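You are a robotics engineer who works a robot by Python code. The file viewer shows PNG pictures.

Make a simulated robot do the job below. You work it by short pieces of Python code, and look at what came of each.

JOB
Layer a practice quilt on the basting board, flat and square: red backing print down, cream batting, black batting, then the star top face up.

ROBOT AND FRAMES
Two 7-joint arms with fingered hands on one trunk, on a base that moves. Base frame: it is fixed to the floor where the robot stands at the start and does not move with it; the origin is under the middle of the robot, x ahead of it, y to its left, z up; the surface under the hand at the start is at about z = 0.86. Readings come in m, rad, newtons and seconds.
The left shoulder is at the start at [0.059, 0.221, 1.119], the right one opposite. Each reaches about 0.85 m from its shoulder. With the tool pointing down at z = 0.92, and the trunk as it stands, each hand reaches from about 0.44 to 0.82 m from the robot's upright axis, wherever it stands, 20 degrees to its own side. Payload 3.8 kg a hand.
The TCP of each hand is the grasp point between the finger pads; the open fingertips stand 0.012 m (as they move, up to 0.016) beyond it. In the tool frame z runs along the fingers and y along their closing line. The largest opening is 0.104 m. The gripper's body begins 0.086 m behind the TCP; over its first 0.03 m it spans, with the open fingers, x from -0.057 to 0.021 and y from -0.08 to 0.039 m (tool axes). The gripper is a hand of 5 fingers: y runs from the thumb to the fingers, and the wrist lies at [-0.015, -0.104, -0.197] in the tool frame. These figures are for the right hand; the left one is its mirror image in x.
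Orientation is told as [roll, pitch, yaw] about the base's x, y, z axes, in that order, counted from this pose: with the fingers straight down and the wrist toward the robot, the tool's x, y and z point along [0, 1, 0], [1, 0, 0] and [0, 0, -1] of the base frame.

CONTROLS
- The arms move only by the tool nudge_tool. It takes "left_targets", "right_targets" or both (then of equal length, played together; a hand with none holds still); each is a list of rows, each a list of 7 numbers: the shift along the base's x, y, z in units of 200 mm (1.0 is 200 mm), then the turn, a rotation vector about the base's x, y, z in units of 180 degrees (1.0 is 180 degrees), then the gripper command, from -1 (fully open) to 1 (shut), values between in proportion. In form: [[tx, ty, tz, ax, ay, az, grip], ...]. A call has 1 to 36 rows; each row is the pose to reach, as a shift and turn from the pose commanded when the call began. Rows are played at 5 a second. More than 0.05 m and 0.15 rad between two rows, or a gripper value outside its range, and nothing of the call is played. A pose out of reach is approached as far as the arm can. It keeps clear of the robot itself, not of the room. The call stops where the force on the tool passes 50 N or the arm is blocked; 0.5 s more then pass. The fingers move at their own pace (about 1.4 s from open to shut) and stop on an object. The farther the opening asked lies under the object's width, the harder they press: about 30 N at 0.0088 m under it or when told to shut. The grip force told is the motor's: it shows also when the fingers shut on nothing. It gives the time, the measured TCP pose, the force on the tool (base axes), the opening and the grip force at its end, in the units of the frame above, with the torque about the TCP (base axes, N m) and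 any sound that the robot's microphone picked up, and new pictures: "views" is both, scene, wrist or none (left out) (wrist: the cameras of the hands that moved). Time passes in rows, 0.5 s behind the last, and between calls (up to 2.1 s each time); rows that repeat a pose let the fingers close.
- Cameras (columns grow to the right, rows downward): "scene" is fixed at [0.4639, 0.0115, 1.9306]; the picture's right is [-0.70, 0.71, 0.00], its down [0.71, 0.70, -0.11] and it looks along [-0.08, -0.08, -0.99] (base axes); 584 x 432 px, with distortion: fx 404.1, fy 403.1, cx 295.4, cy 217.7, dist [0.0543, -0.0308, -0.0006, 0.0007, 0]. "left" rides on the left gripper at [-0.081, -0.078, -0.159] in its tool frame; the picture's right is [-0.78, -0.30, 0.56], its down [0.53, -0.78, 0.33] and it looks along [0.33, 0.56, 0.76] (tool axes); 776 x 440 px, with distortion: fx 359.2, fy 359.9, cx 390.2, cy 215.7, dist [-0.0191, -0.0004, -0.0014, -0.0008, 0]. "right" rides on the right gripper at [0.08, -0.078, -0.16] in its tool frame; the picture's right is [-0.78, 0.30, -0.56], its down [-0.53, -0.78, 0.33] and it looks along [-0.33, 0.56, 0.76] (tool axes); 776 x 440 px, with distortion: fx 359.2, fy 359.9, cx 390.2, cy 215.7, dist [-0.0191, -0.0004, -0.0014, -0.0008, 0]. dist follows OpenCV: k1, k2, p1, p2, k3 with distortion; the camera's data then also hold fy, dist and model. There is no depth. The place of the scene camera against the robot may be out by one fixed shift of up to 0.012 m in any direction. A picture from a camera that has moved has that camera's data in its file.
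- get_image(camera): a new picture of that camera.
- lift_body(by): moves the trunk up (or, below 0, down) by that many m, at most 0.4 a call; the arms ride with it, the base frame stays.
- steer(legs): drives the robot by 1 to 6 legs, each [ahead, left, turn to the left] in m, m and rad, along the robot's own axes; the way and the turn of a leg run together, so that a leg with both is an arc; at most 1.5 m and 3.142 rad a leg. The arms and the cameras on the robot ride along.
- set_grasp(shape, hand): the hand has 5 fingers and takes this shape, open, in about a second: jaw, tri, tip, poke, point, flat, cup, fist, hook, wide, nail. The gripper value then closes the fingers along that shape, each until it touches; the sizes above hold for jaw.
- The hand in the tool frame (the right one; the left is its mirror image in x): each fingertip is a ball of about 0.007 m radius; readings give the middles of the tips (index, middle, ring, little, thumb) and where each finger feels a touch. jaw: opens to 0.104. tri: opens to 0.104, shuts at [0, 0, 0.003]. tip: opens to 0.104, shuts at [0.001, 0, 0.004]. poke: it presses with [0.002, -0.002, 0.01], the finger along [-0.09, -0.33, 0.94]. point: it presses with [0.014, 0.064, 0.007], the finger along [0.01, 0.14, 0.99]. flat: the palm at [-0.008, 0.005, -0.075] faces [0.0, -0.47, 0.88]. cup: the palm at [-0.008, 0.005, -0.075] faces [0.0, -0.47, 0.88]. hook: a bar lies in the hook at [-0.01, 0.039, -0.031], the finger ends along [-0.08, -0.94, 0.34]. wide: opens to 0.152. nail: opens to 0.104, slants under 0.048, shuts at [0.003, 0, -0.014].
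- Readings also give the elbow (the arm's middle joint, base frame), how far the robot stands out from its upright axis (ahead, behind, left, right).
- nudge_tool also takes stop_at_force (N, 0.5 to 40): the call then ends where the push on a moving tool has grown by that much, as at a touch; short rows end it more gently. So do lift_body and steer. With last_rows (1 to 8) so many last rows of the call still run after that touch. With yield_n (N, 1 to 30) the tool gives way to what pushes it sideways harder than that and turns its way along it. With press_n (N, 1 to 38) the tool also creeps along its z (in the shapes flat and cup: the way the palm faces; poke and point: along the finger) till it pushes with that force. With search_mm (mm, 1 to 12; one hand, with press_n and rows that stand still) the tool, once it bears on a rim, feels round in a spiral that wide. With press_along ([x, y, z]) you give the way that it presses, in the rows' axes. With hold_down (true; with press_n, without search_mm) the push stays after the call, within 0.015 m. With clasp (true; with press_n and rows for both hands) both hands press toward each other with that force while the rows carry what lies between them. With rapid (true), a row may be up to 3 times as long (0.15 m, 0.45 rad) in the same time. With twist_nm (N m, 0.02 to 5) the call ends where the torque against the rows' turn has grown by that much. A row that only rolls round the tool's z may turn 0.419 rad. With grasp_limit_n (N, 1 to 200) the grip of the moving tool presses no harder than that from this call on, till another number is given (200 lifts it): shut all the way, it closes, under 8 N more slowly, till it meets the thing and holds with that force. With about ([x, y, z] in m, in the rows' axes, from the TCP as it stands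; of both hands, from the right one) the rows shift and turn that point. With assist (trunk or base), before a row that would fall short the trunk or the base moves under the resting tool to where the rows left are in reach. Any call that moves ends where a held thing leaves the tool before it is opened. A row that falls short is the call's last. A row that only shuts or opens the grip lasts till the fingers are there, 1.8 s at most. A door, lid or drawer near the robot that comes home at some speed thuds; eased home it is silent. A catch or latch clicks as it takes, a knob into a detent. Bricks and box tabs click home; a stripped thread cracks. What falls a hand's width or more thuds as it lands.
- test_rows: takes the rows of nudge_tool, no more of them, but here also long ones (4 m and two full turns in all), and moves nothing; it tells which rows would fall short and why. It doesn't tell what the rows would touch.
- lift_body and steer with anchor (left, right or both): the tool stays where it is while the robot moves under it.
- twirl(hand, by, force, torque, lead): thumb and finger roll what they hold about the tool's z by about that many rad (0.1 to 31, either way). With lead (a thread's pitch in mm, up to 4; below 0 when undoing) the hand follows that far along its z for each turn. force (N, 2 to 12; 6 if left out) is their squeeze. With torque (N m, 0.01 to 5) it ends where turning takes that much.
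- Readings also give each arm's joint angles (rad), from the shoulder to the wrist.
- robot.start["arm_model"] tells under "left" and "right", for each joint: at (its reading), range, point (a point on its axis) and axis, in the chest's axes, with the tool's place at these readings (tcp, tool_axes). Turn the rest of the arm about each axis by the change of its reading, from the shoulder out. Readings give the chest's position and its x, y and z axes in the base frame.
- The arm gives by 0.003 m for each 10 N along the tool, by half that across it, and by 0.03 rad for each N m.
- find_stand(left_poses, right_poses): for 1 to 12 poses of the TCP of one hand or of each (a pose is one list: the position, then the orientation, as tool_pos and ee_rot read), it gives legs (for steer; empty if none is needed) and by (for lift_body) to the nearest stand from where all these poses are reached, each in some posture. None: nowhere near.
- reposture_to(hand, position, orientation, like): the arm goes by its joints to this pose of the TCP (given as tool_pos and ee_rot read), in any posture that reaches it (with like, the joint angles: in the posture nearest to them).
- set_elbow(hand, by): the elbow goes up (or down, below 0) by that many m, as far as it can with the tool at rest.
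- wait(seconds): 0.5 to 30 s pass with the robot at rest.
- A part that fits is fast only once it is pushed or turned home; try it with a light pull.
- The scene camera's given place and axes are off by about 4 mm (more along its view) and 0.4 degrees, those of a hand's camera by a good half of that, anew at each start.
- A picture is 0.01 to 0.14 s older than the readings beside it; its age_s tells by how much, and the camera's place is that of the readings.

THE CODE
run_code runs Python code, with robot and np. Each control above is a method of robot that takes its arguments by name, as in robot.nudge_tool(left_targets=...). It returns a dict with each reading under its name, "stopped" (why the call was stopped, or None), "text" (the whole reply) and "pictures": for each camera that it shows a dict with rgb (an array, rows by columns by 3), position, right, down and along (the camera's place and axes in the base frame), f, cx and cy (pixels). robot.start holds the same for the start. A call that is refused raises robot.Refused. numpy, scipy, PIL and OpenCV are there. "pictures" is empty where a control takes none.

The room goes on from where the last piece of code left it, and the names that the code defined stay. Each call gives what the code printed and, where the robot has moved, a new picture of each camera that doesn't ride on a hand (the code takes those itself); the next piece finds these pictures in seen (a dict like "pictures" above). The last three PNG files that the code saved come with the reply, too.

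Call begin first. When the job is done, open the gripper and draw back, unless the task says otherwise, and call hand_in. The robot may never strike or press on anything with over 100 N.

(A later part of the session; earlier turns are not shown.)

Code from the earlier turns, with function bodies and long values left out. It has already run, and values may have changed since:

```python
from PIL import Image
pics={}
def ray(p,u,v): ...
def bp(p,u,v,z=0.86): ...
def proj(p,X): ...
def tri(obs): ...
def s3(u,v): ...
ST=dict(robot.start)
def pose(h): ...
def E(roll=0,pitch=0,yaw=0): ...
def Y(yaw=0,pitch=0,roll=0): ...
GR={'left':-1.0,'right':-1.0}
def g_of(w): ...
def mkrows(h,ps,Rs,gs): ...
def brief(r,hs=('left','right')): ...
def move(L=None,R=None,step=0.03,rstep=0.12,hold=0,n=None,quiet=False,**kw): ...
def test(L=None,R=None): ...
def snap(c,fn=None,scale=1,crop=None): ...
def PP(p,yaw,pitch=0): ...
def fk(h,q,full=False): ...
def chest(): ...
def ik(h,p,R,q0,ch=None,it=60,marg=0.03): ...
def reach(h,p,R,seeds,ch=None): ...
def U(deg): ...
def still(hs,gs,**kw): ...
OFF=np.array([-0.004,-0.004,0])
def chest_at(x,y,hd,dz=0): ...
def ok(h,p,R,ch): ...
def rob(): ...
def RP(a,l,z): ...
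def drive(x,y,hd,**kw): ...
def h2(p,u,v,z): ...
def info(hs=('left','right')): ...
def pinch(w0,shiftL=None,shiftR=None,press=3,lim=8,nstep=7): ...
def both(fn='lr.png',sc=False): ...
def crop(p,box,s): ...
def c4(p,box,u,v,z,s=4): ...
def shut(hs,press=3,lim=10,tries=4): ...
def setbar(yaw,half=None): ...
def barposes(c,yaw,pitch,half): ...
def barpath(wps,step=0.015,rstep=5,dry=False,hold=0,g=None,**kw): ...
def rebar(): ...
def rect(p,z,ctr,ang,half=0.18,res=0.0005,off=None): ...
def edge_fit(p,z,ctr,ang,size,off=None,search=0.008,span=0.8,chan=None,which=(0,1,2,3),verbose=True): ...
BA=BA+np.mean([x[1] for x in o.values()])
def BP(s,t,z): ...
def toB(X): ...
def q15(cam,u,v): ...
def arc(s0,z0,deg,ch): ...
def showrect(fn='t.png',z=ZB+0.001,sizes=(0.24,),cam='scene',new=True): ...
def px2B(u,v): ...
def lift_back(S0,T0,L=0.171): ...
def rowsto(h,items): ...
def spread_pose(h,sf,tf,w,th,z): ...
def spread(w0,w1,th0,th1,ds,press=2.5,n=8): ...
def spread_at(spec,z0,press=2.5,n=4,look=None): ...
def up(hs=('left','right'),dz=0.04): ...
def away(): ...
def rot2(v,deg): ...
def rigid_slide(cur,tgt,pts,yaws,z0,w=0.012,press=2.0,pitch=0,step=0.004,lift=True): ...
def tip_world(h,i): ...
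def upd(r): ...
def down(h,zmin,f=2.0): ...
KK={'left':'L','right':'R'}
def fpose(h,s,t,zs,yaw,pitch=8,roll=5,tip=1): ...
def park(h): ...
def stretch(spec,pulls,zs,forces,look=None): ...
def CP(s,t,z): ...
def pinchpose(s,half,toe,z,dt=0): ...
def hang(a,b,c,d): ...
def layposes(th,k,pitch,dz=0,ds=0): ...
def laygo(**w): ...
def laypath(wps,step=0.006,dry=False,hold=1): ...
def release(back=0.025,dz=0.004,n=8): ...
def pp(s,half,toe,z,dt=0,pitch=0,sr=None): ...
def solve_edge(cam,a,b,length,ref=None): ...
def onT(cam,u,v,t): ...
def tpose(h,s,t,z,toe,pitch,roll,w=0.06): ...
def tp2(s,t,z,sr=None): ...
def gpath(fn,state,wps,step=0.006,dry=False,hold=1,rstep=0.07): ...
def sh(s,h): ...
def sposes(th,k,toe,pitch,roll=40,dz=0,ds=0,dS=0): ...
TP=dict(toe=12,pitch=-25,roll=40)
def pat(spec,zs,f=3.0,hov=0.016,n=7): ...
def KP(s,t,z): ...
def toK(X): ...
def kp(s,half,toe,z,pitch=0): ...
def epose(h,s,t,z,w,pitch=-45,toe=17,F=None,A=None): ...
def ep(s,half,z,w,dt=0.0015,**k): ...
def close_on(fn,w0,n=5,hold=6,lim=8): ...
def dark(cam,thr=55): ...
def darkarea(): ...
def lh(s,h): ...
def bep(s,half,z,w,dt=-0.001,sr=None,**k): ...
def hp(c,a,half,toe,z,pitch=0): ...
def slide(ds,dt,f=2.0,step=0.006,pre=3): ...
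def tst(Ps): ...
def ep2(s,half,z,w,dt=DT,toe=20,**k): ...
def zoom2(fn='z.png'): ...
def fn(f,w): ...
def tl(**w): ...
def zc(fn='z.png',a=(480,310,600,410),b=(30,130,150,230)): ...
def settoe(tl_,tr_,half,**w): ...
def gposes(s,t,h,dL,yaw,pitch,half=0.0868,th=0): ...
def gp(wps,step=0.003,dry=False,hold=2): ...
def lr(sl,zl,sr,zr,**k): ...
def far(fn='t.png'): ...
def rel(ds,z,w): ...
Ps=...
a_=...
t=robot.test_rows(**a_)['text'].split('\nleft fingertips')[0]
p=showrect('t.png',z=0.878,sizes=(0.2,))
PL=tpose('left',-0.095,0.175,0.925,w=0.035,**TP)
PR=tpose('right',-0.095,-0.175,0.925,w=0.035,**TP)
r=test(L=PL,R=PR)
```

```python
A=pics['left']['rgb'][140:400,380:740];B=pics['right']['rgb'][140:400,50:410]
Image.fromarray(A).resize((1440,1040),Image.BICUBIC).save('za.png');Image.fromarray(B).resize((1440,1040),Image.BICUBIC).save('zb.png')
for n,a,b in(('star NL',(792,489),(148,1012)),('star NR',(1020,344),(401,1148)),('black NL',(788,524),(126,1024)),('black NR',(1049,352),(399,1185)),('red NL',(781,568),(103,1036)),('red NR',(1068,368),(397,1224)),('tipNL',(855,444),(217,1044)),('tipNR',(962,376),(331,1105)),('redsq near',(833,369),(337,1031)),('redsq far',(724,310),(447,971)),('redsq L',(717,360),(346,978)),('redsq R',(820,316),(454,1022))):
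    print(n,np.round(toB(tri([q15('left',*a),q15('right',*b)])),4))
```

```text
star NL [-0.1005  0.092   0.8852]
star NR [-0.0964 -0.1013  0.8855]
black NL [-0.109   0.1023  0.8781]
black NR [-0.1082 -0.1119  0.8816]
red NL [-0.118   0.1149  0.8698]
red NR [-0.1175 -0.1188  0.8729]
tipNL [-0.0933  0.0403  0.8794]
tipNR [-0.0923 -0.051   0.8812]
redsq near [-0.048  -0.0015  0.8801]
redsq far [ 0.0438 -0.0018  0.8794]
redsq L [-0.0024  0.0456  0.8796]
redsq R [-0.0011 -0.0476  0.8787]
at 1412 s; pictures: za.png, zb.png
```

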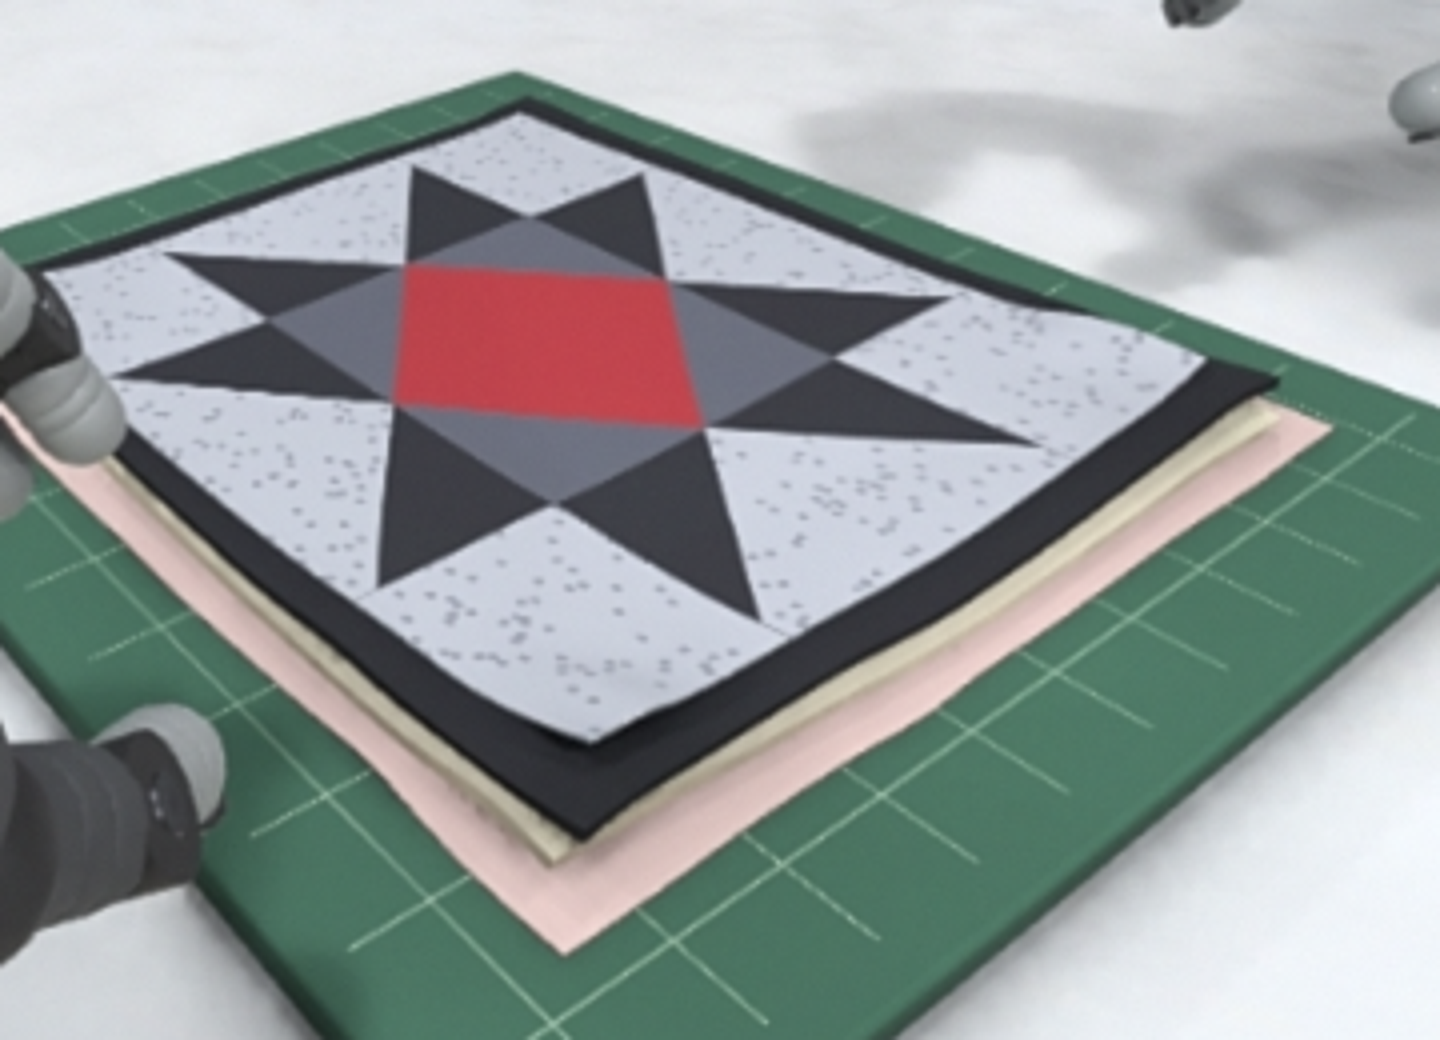

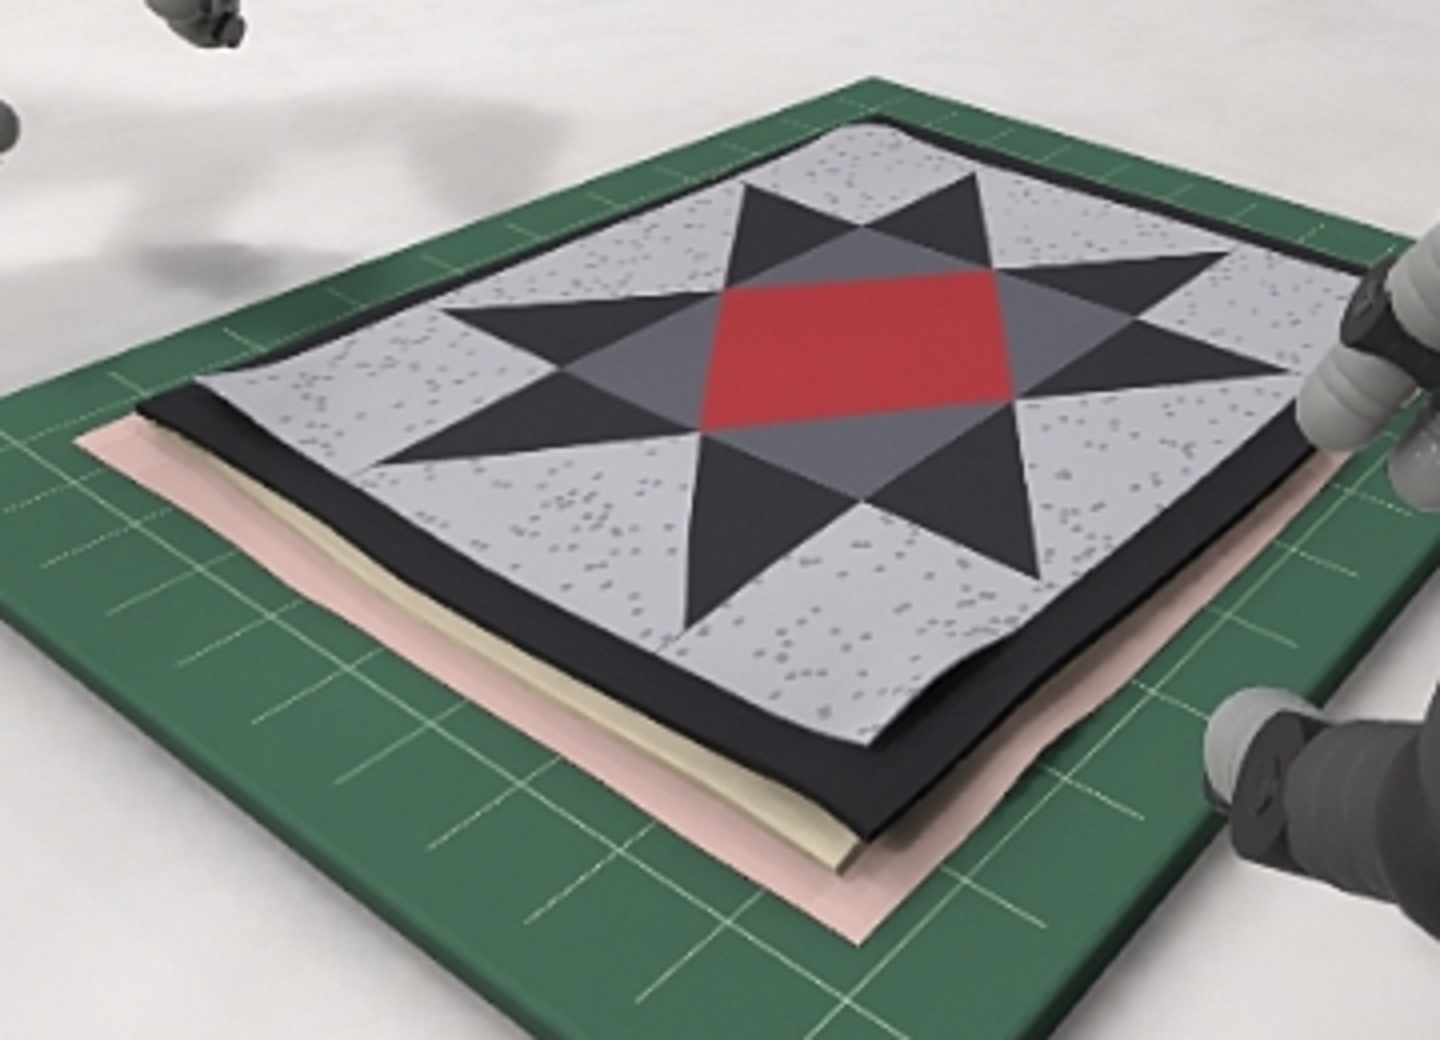

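```python
up(dz=0.04)
move(L=(BP(-0.10,0.13,0.96),Y(BA-22)*Y(0,8),g_of(0.012)),R=(BP(-0.09,-0.135,0.96),Y(BA+22)*Y(0,8),g_of(0.012)),step=0.015,rstep=0.08,hold=2)
print(ST['left_elbow'],ST['right_elbow'],[ST[k] for k in ST if 'joint' in k][:2])
r=test(L=fpose('left',-0.094,0.088,0.878,-22),R=fpose('right',-0.076,-0.097,0.878,22))
```

```text
left p [0.6216 0.13   0.9601] rot [ -0.2   7.4 -63.3] F [0.0, 0.2, -0.1] w 0.0143 gf 0.0
right p [ 0.4529 -0.0761  0.9601] rot [  0.2   8.3 -19.8] F [-0.3, 0.5, -0.2] w 0.0129 gf 0.1
[0.3505, 0.4163, 1.1224] [0.2206, -0.3499, 1.2175] [[1.599, 0.958, -1.318, 1.497, 1.66, -1.23, -0.337], [2.042, 0.475, -1.798, 1.939, 1.304, -1.386, 1.592]]
every row is in reach
left fingertips at the last pose, as now bent (base frame): [[0.581, 0.084, 0.887], [0.596, 0.092, 0.886], [0.613, 0.098, 0.888], [0.628, 0.102, 0.899], [0.575, 0.111, 0.892]]
right fingertips at the last pose, as now bent (base frame): [[0.495, -0.041, 0.888], [0.489, -0.057, 0.887], [0.483, -0.073, 0.889], [0.482, -0.089, 0.899], [0.467, -0.037, 0.892]]
at 1416 s; pictures: scene
```

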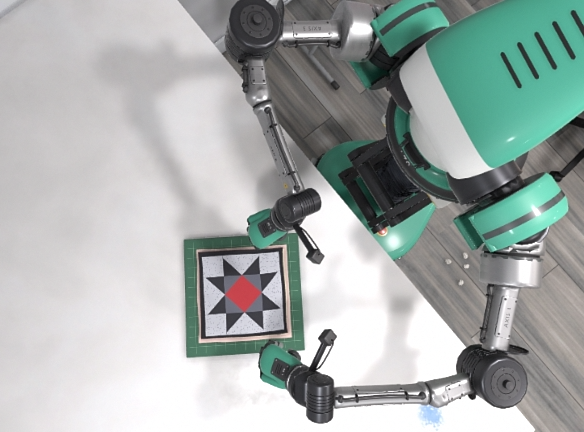

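```python
pat({'left':(-0.094,0.088,-22),'right':(-0.076,-0.096,22)},0.878,f=3.0,hov=0.022)
up(dz=0.02)
both()
showrect('t.png',z=0.878,sizes=(0.2,))
```

```text
[('left', [-0.0932, 0.0886, 0.8743], 1.62), ('right', [-0.075, -0.0963, 0.874], 1.67)] None
at 1423 s; pictures: scene, lr.png, t.png
```

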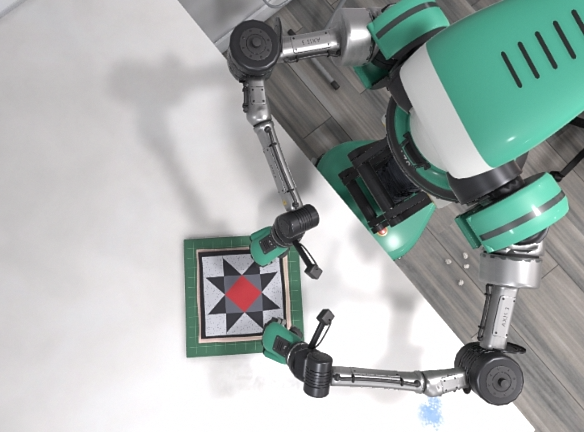

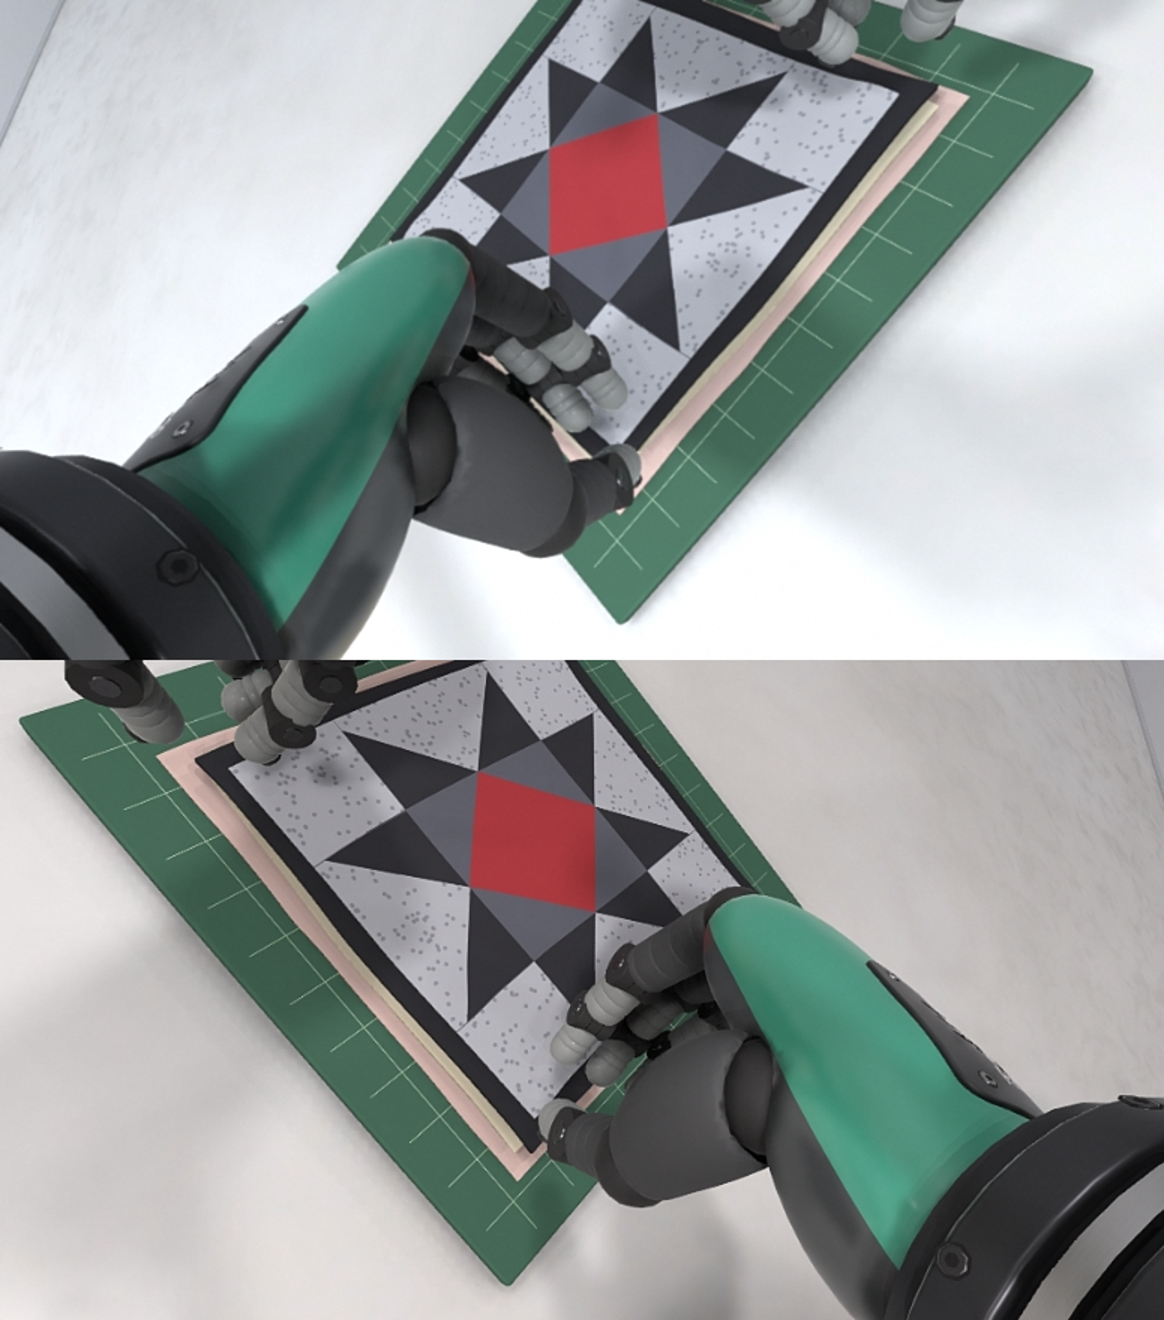

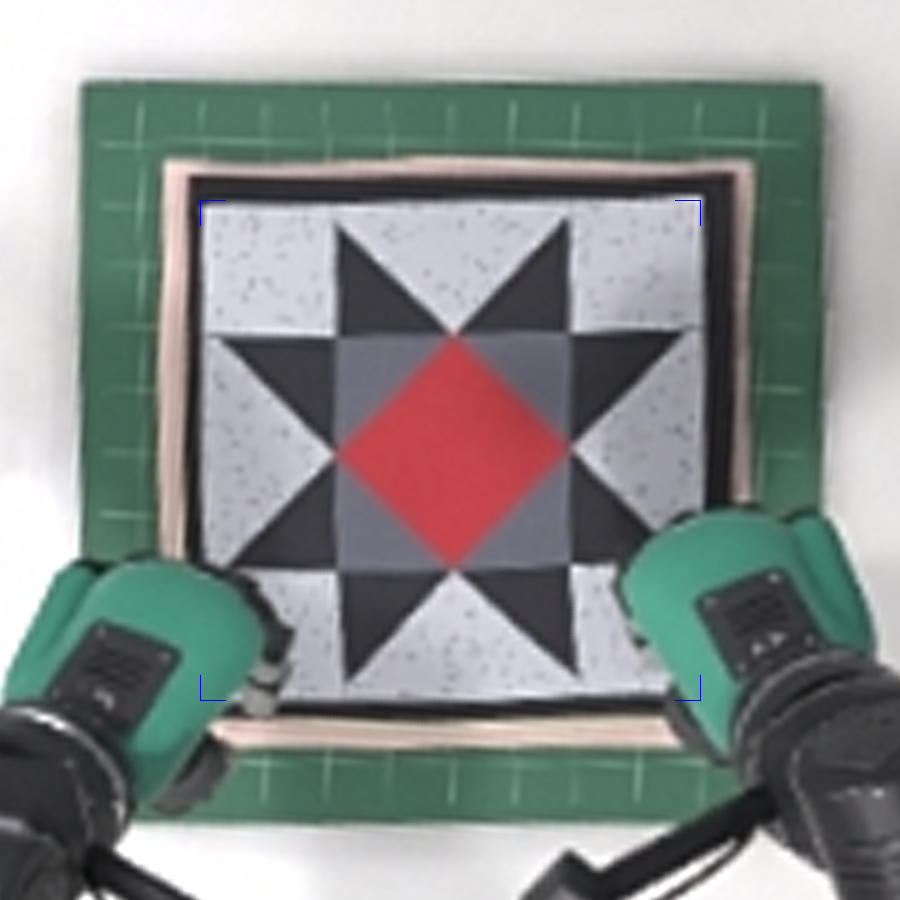

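```python
move(R=(BP(-0.10,-0.17,0.96),Y(BA+15)*Y(0,0)),step=0.02,quiet=True)
for pt in (8,0,-8):
    P=fpose('left',0.089,0.089,0.90,-5,pitch=pt)
    print(pt,robot.test_rows(left_targets=mkrows('left',[P[0],P[0]-[0,0,0.025]],[P[1]]*2,[0,0]))['text'].split('\nleft fingertips')[0][:200])
```

```text
8 every row is in reach
0 every row is in reach
-8 every row is in reach
at 1424 s; pictures: scene
```

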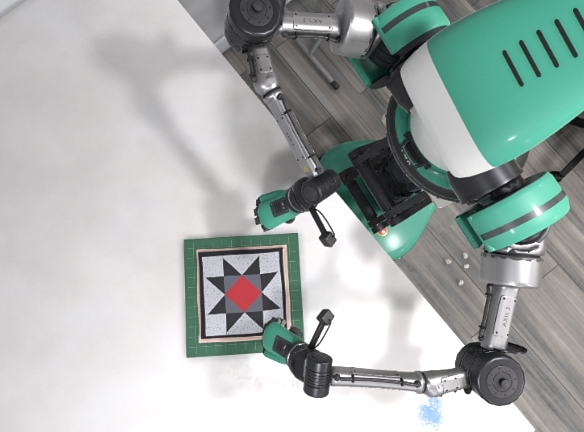

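```python
move(L=fpose('left',0.089,0.089,0.92,-5),step=0.02,quiet=True,hold=1)
pat({'left':(0.089,0.089,-5)},0.877,f=3.0,hov=0.02,n=8)
up(hs=('left',),dz=0.05)
move(L=(PL[0]+[0,0,0.03],PL[1],g_of(0.035)),R=(PR[0]+[0,0,0.03],PR[1],g_of(0.035)),step=0.015,rstep=0.06)
move(L=PL,R=PR,step=0.01,hold=2)
print(ST['left_elbow'],ST['right_elbow'])
both()
A=pics['left']['rgb'][140:400,380:740];B=pics['right']['rgb'][140:400,50:410]
Image.fromarray(A).resize((1440,1040),Image.BICUBIC).save('za.png');Image.fromarray(B).resize((1440,1040),Image.BICUBIC).save('zb.png')
```

```text
[('left', [0.0885, 0.0906, 0.8742], 1.37)] None
left p [0.6716 0.1414 0.9672] rot [-39.8 -24.9 -53.7] F [0.2, 0.2, -0.6] w 0.0323 gf 0.0
right p [ 0.4411 -0.1165  0.9681] rot [ 40.2 -24.9 -30.1] F [-0.3, -0.7, -0.4] w 0.0348 gf 0.0
left p [0.668  0.1422 0.9373] rot [-40.5 -25.  -54.1] F [-0.4, 0.3, 0.0] w 0.0323 gf 0.1
right p [ 0.4392 -0.1146  0.9376] rot [ 40.2 -25.  -29.6] F [-0.3, -0.4, -0.1] w 0.0348 gf 0.0
[0.3631, 0.3605, 1.0431] [0.1196, -0.4436, 1.1337]
at 1439 s; pictures: scene, lr.png, za.png, zb.png
```

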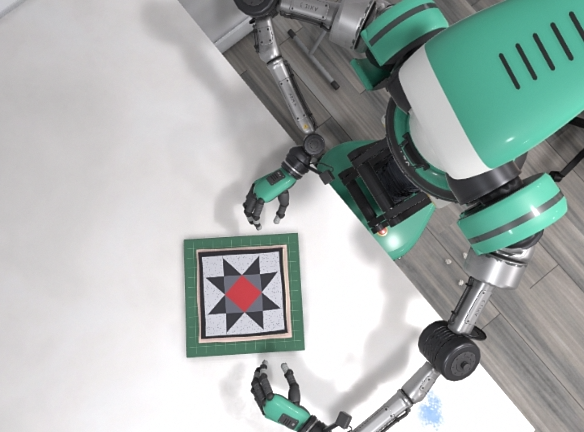

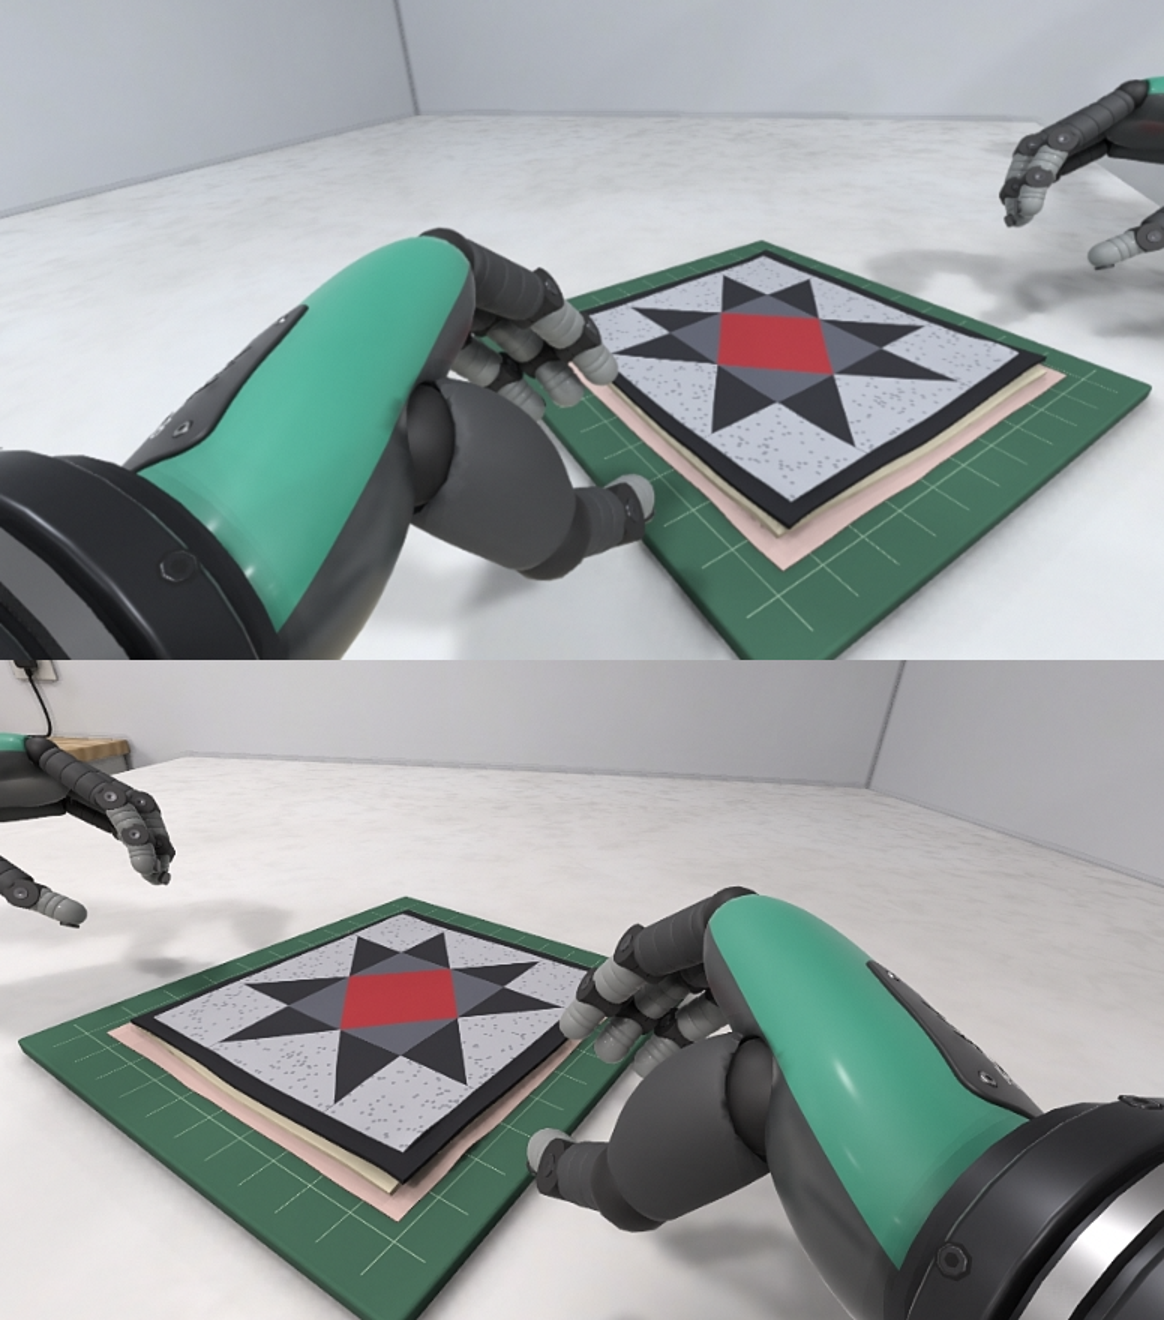

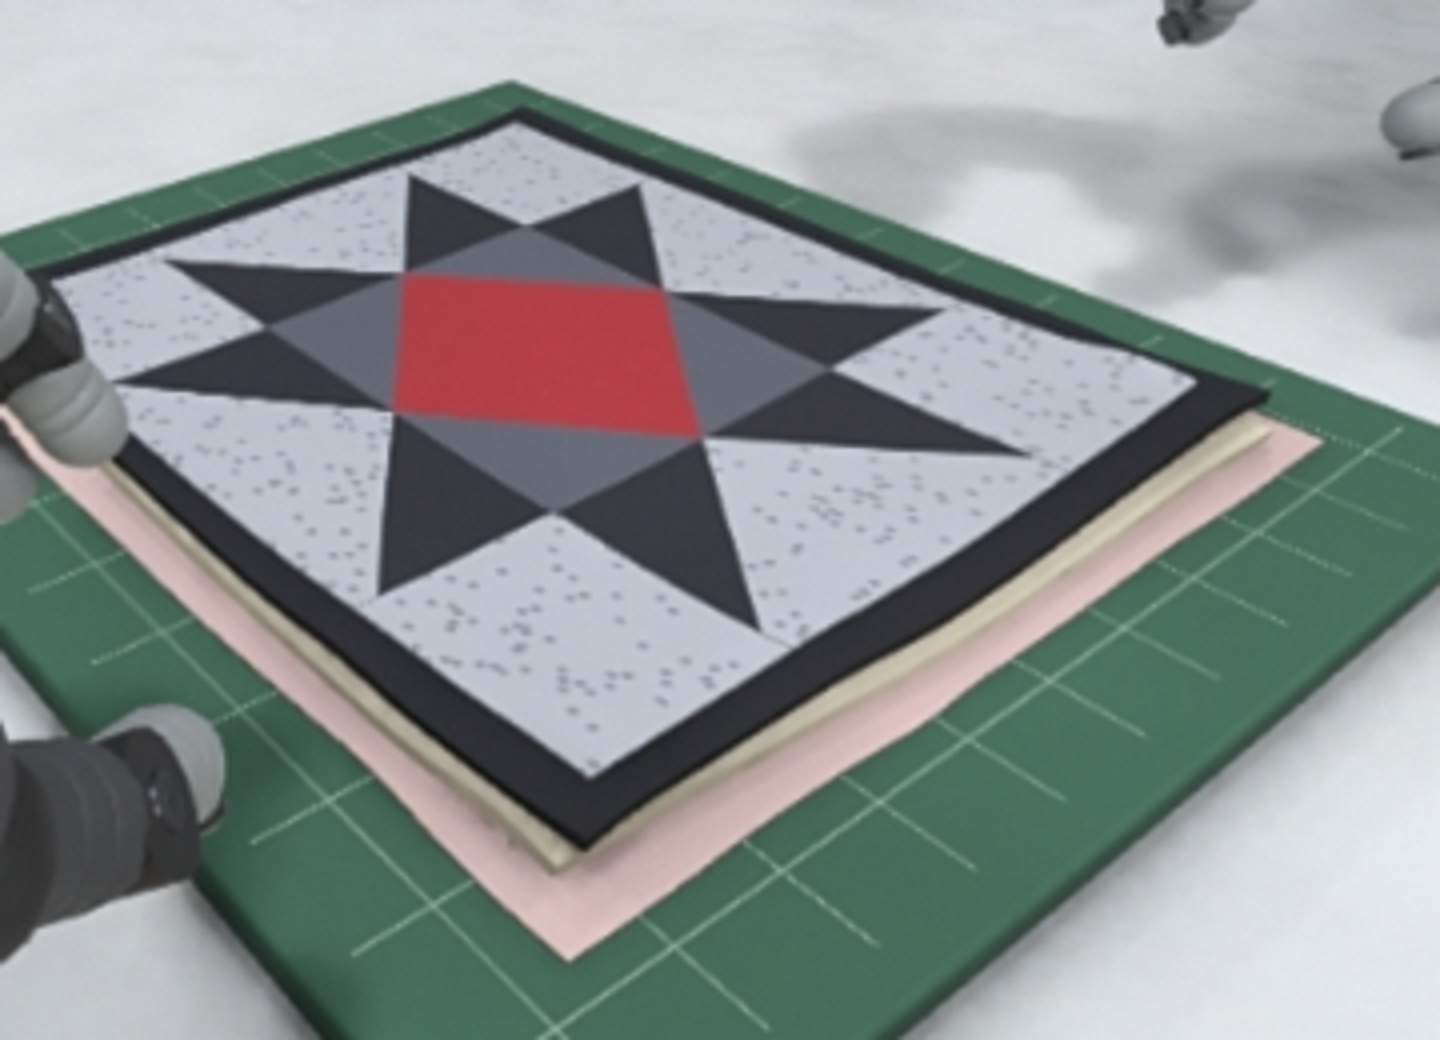

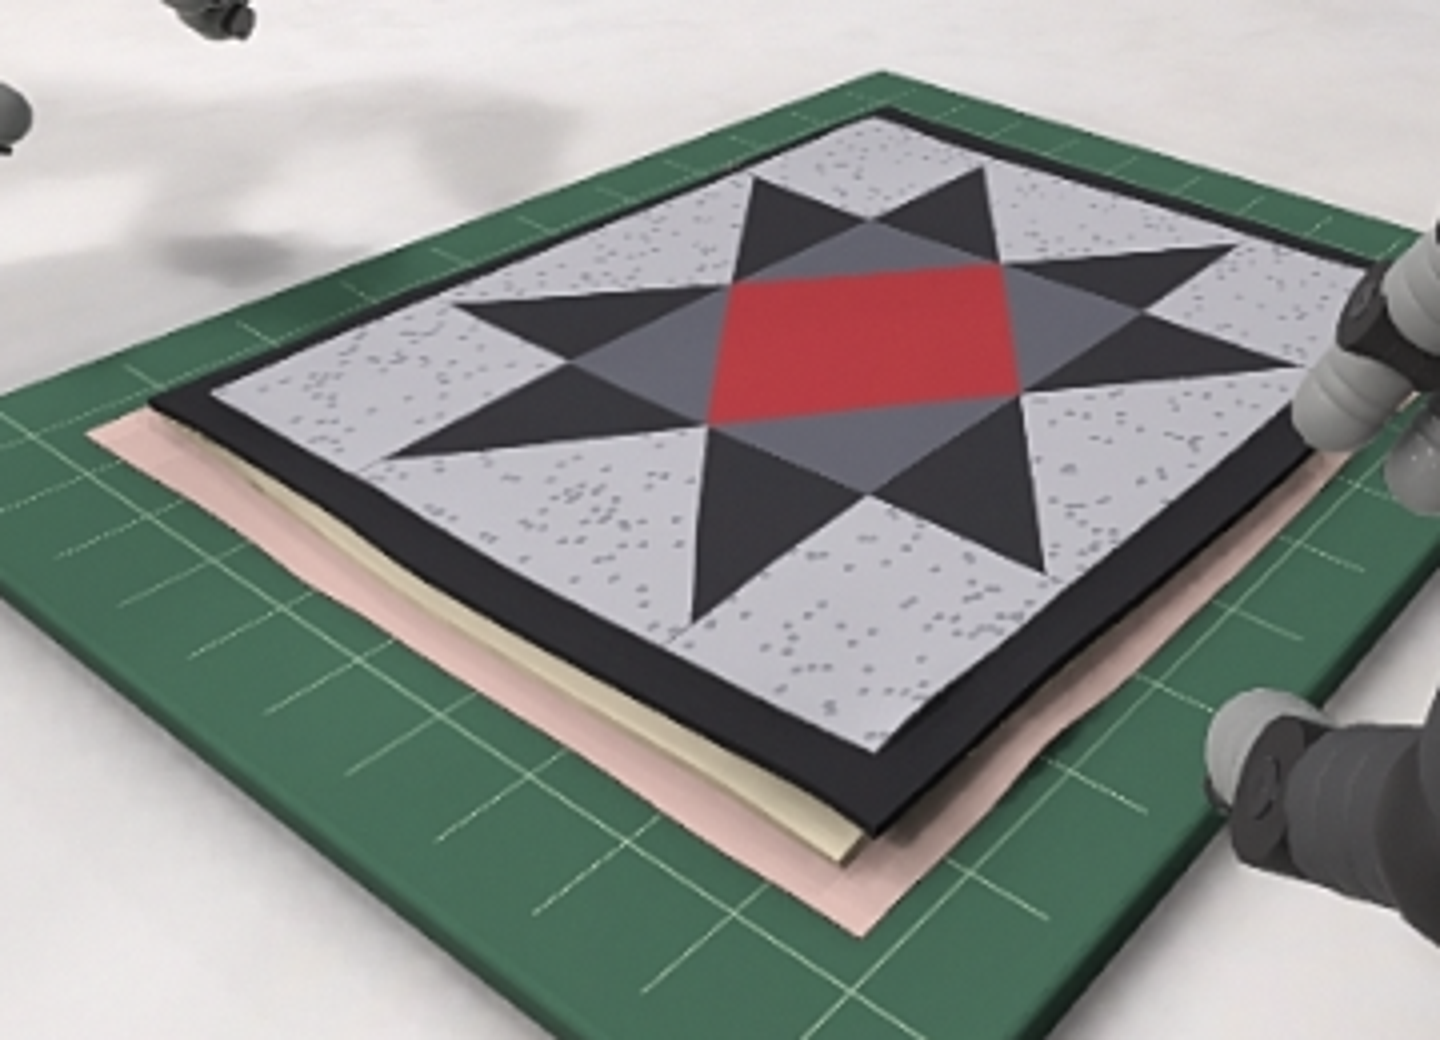

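```python
up(dz=0.09)
PLf=(BP(-0.15,0.22,1.06),Y(BA-10)*Y(0,-20),-1.0);PRf=(BP(-0.16,-0.22,1.06),Y(BA+20)*Y(0,-20),-1.0)
r=test(L=PLf,R=PRf)
move(L=PLf,R=PRf,step=0.015,rstep=0.07,hold=5)
upd(robot.wait(seconds=3))
p=showrect('t.png',z=0.878,sizes=(0.2,))
print('star');edge_fit(p,0.879,BP(0,-0.002,0),BA,0.2,off=OFF,search=0.005,chan=[0,0,-1])
print('black');edge_fit(p,0.877,BP(0,-0.003,0),BA,0.218,off=OFF,search=0.005,chan=[1,0,0])
print('red');edge_fit(p,0.870,BP(0,-0.002,0),BA,0.238,off=OFF,search=0.005,chan=[-1,0,0])
print('board');edge_fit(p,0.869,BP(0,0,0),BA,0.30,off=OFF,search=0.006,chan=[1,0,0])
info()
```

```text
!! right hand out of reach, approached as far as the arm can: row 6 (row 6: joint 4 at its end (1 is at the shoulder); short by 0.009 m and 0.0 rad)
right hand would fall short: row 1 (row 1: joint 4 at its end (1 is at the shoulder); short by 0.118 m and 0.663 rad; the last pose is in reach with the trunk moved by 0.1 m; with assist the robot looks for a place from which the rows are in reach)
left fingertips at the last pose, as now bent (base frame): [[0.655, 0.207, 1.064], [0.668, 0.217, 1.064], [0.682, 0.228, 1.068], [0.692, 0.239, 1.08], [0.631, 0.247, 1.048]]
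right fingertips at the last pose, as now bent (base frame): [[0.369, -0.096, 1.065], [0.362, -0.111, 1.064], [0.355, -0.127, 1.069], [0.347, -0.14, 1.081], [0.322, -0.083, 1.048]]
!! right hand out of reach, approached as far as the arm can: row 1 (row 1: joint 4 at its end (1 is at the shoulder); short by 0.01 m and 0.052 rad)
left p [0.6667 0.1509 1.0104] rot [-36.7 -24.4 -54. ] F [0.0, 0.2, -0.5] w 0.0872 gf 0.1
right p [ 0.4412 -0.1137  0.9974] rot [ 39.4 -25.3 -29.3] F [0.1, -0.9, -0.6] w 0.0867 gf 0.2
star
far dist 0.0989 tilt 0.98 sd 0.0003 n 37
left dist 0.1005 tilt 0.87 sd 0.0008 n 41
near dist 0.0998 tilt 1.17 sd 0.0007 n 41
right dist 0.0996 tilt 0.07 sd 0.0003 n 36
 centre s -0.0004 t 0.0004  size 0.1988 x 0.2001  angle 0.77
black
far dist 0.1096 tilt 0.17 sd 0.0003 n 40
left dist 0.1087 tilt -0.21 sd 0.0007 n 41
near dist 0.1076 tilt 0.26 sd 0.0007 n 39
right dist 0.1103 tilt -0.90 sd 0.0003 n 38
 centre s 0.0010 t -0.0008  size 0.2172 x 0.2190  angle -0.17
red
far dist 0.1175 tilt 0.43 sd 0.0011 n 41
left dist 0.1190 tilt 0.11 sd 0.0008 n 41
near dist 0.1187 tilt 0.08 sd 0.0003 n 41
right dist 0.1181 tilt 0.04 sd 0.0005 n 39
 centre s -0.0006 t 0.0005  size 0.2362 x 0.2371  angle 0.16
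board
far dist 0.1498 tilt 0.07 sd 0.0004 n 41
left dist 0.1499 tilt 0.05 sd 0.0003 n 41
near dist 0.1499 tilt -0.02 sd 0.0003 n 41
right dist 0.1498 tilt -0.07 sd 0.0004 n 41
 centre s -0.0001 t 0.0000  size 0.2997 x 0.2997  angle 0.01
left w 0.0965 gf 0.1 idx [-0.006, 0.0578, 0.0029] mid [0.0113, 0.0589, 0.0038] th [0.0002, -0.0588, 0.0015] elb [0.3529, 0.3936, 1.0677]
right w 0.1031 gf 0.0 idx [0.0065, 0.058, 0.0042] mid [-0.0105, 0.0586, 0.0031] th [-0.0001, -0.0589, 0.0019] elb [0.1097, -0.4499, 1.1595]
at 1445 s; pictures: scene, t.png
```

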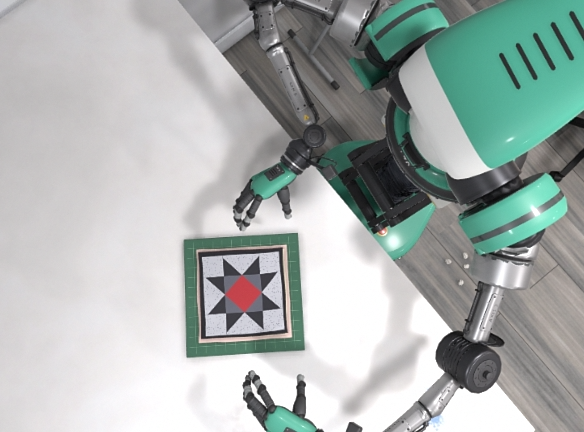

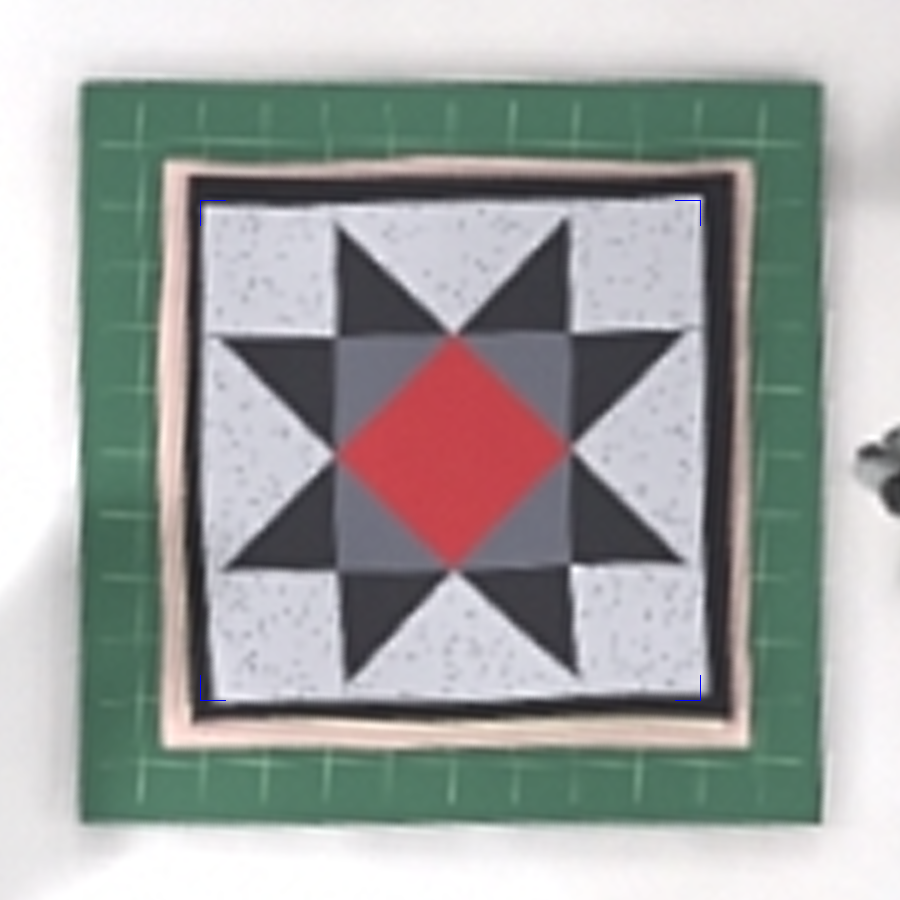

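```python
r=upd(robot.lift_body(by=0.12)); print(r['stopped'],pose('left')[0],pose('right')[0])
r=upd(robot.steer(legs=[[-0.10,-0.02,0.0]])); print(r['stopped'],rob())
upd(robot.wait(seconds=2))
p=showrect('t.png',z=0.878,sizes=(0.2,))
edge_fit(p,0.879,BP(0,-0.002,0),BA,0.2,off=OFF,search=0.005,chan=[0,0,-1]); info()
print([np.round(toB(pose(h)[0]),3) for h in('left','right')])
```

```text
None [0.6671 0.1506 1.1294] [ 0.4416 -0.1134  1.1167]
None (array([-0.1003,  0.0536,  0.    ]), np.float64(-14.839606893888321))
far dist 0.0990 tilt 0.98 sd 0.0003 n 37
left dist 0.1005 tilt 0.87 sd 0.0008 n 41
near dist 0.0998 tilt 1.16 sd 0.0007 n 41
right dist 0.0996 tilt 0.06 sd 0.0003 n 36
 centre s -0.0004 t 0.0004  size 0.1988 x 0.2001  angle 0.77
left w 0.0965 gf 0.1 idx [-0.006, 0.0578, 0.0029] mid [0.0113, 0.0589, 0.0038] th [0.0002, -0.0588, 0.0015] elb [0.2481, 0.3278, 1.188]
right w 0.1031 gf 0.1 idx [0.0065, 0.058, 0.0042] mid [-0.0105, 0.0586, 0.0031] th [-0.0001, -0.0589, 0.0019] elb [-0.0505, -0.4125, 1.1345]
[array([-0.162,  0.114,  1.13 ]), array([-0.152, -0.234,  1.119])]
at 1453 s; pictures: scene, t.png
```

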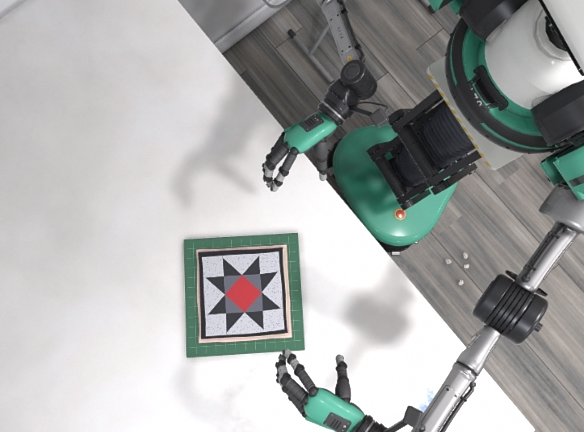

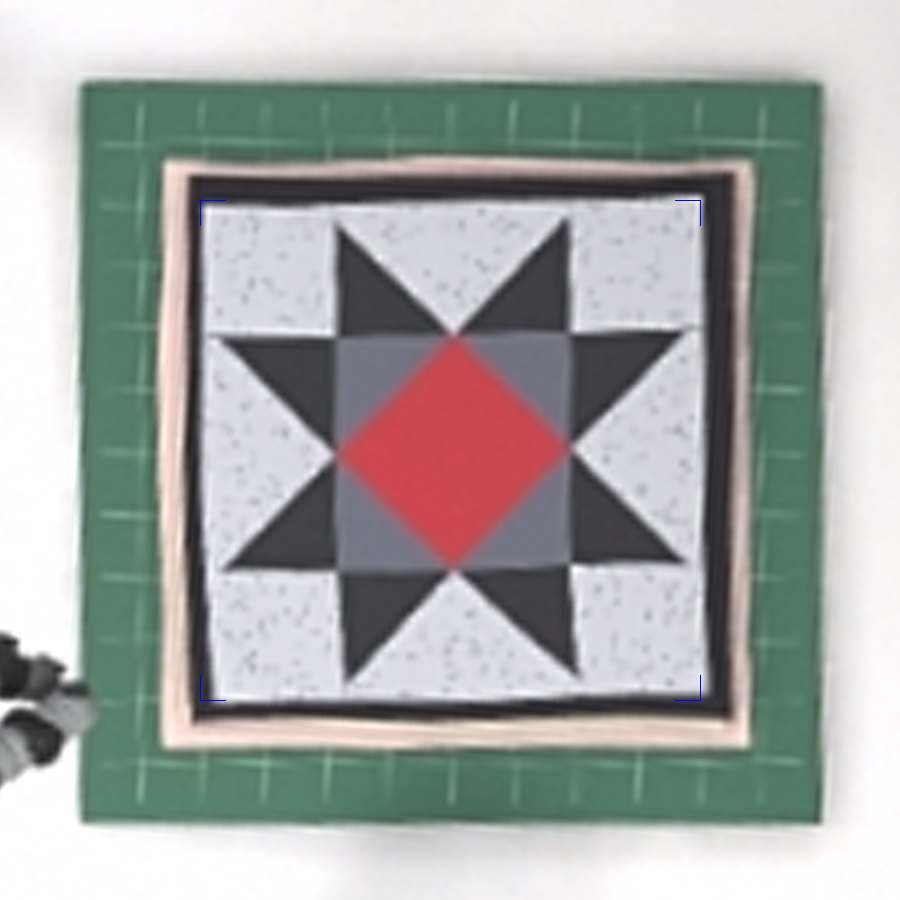

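Request:
hand_in()

```text
Handed in.
```

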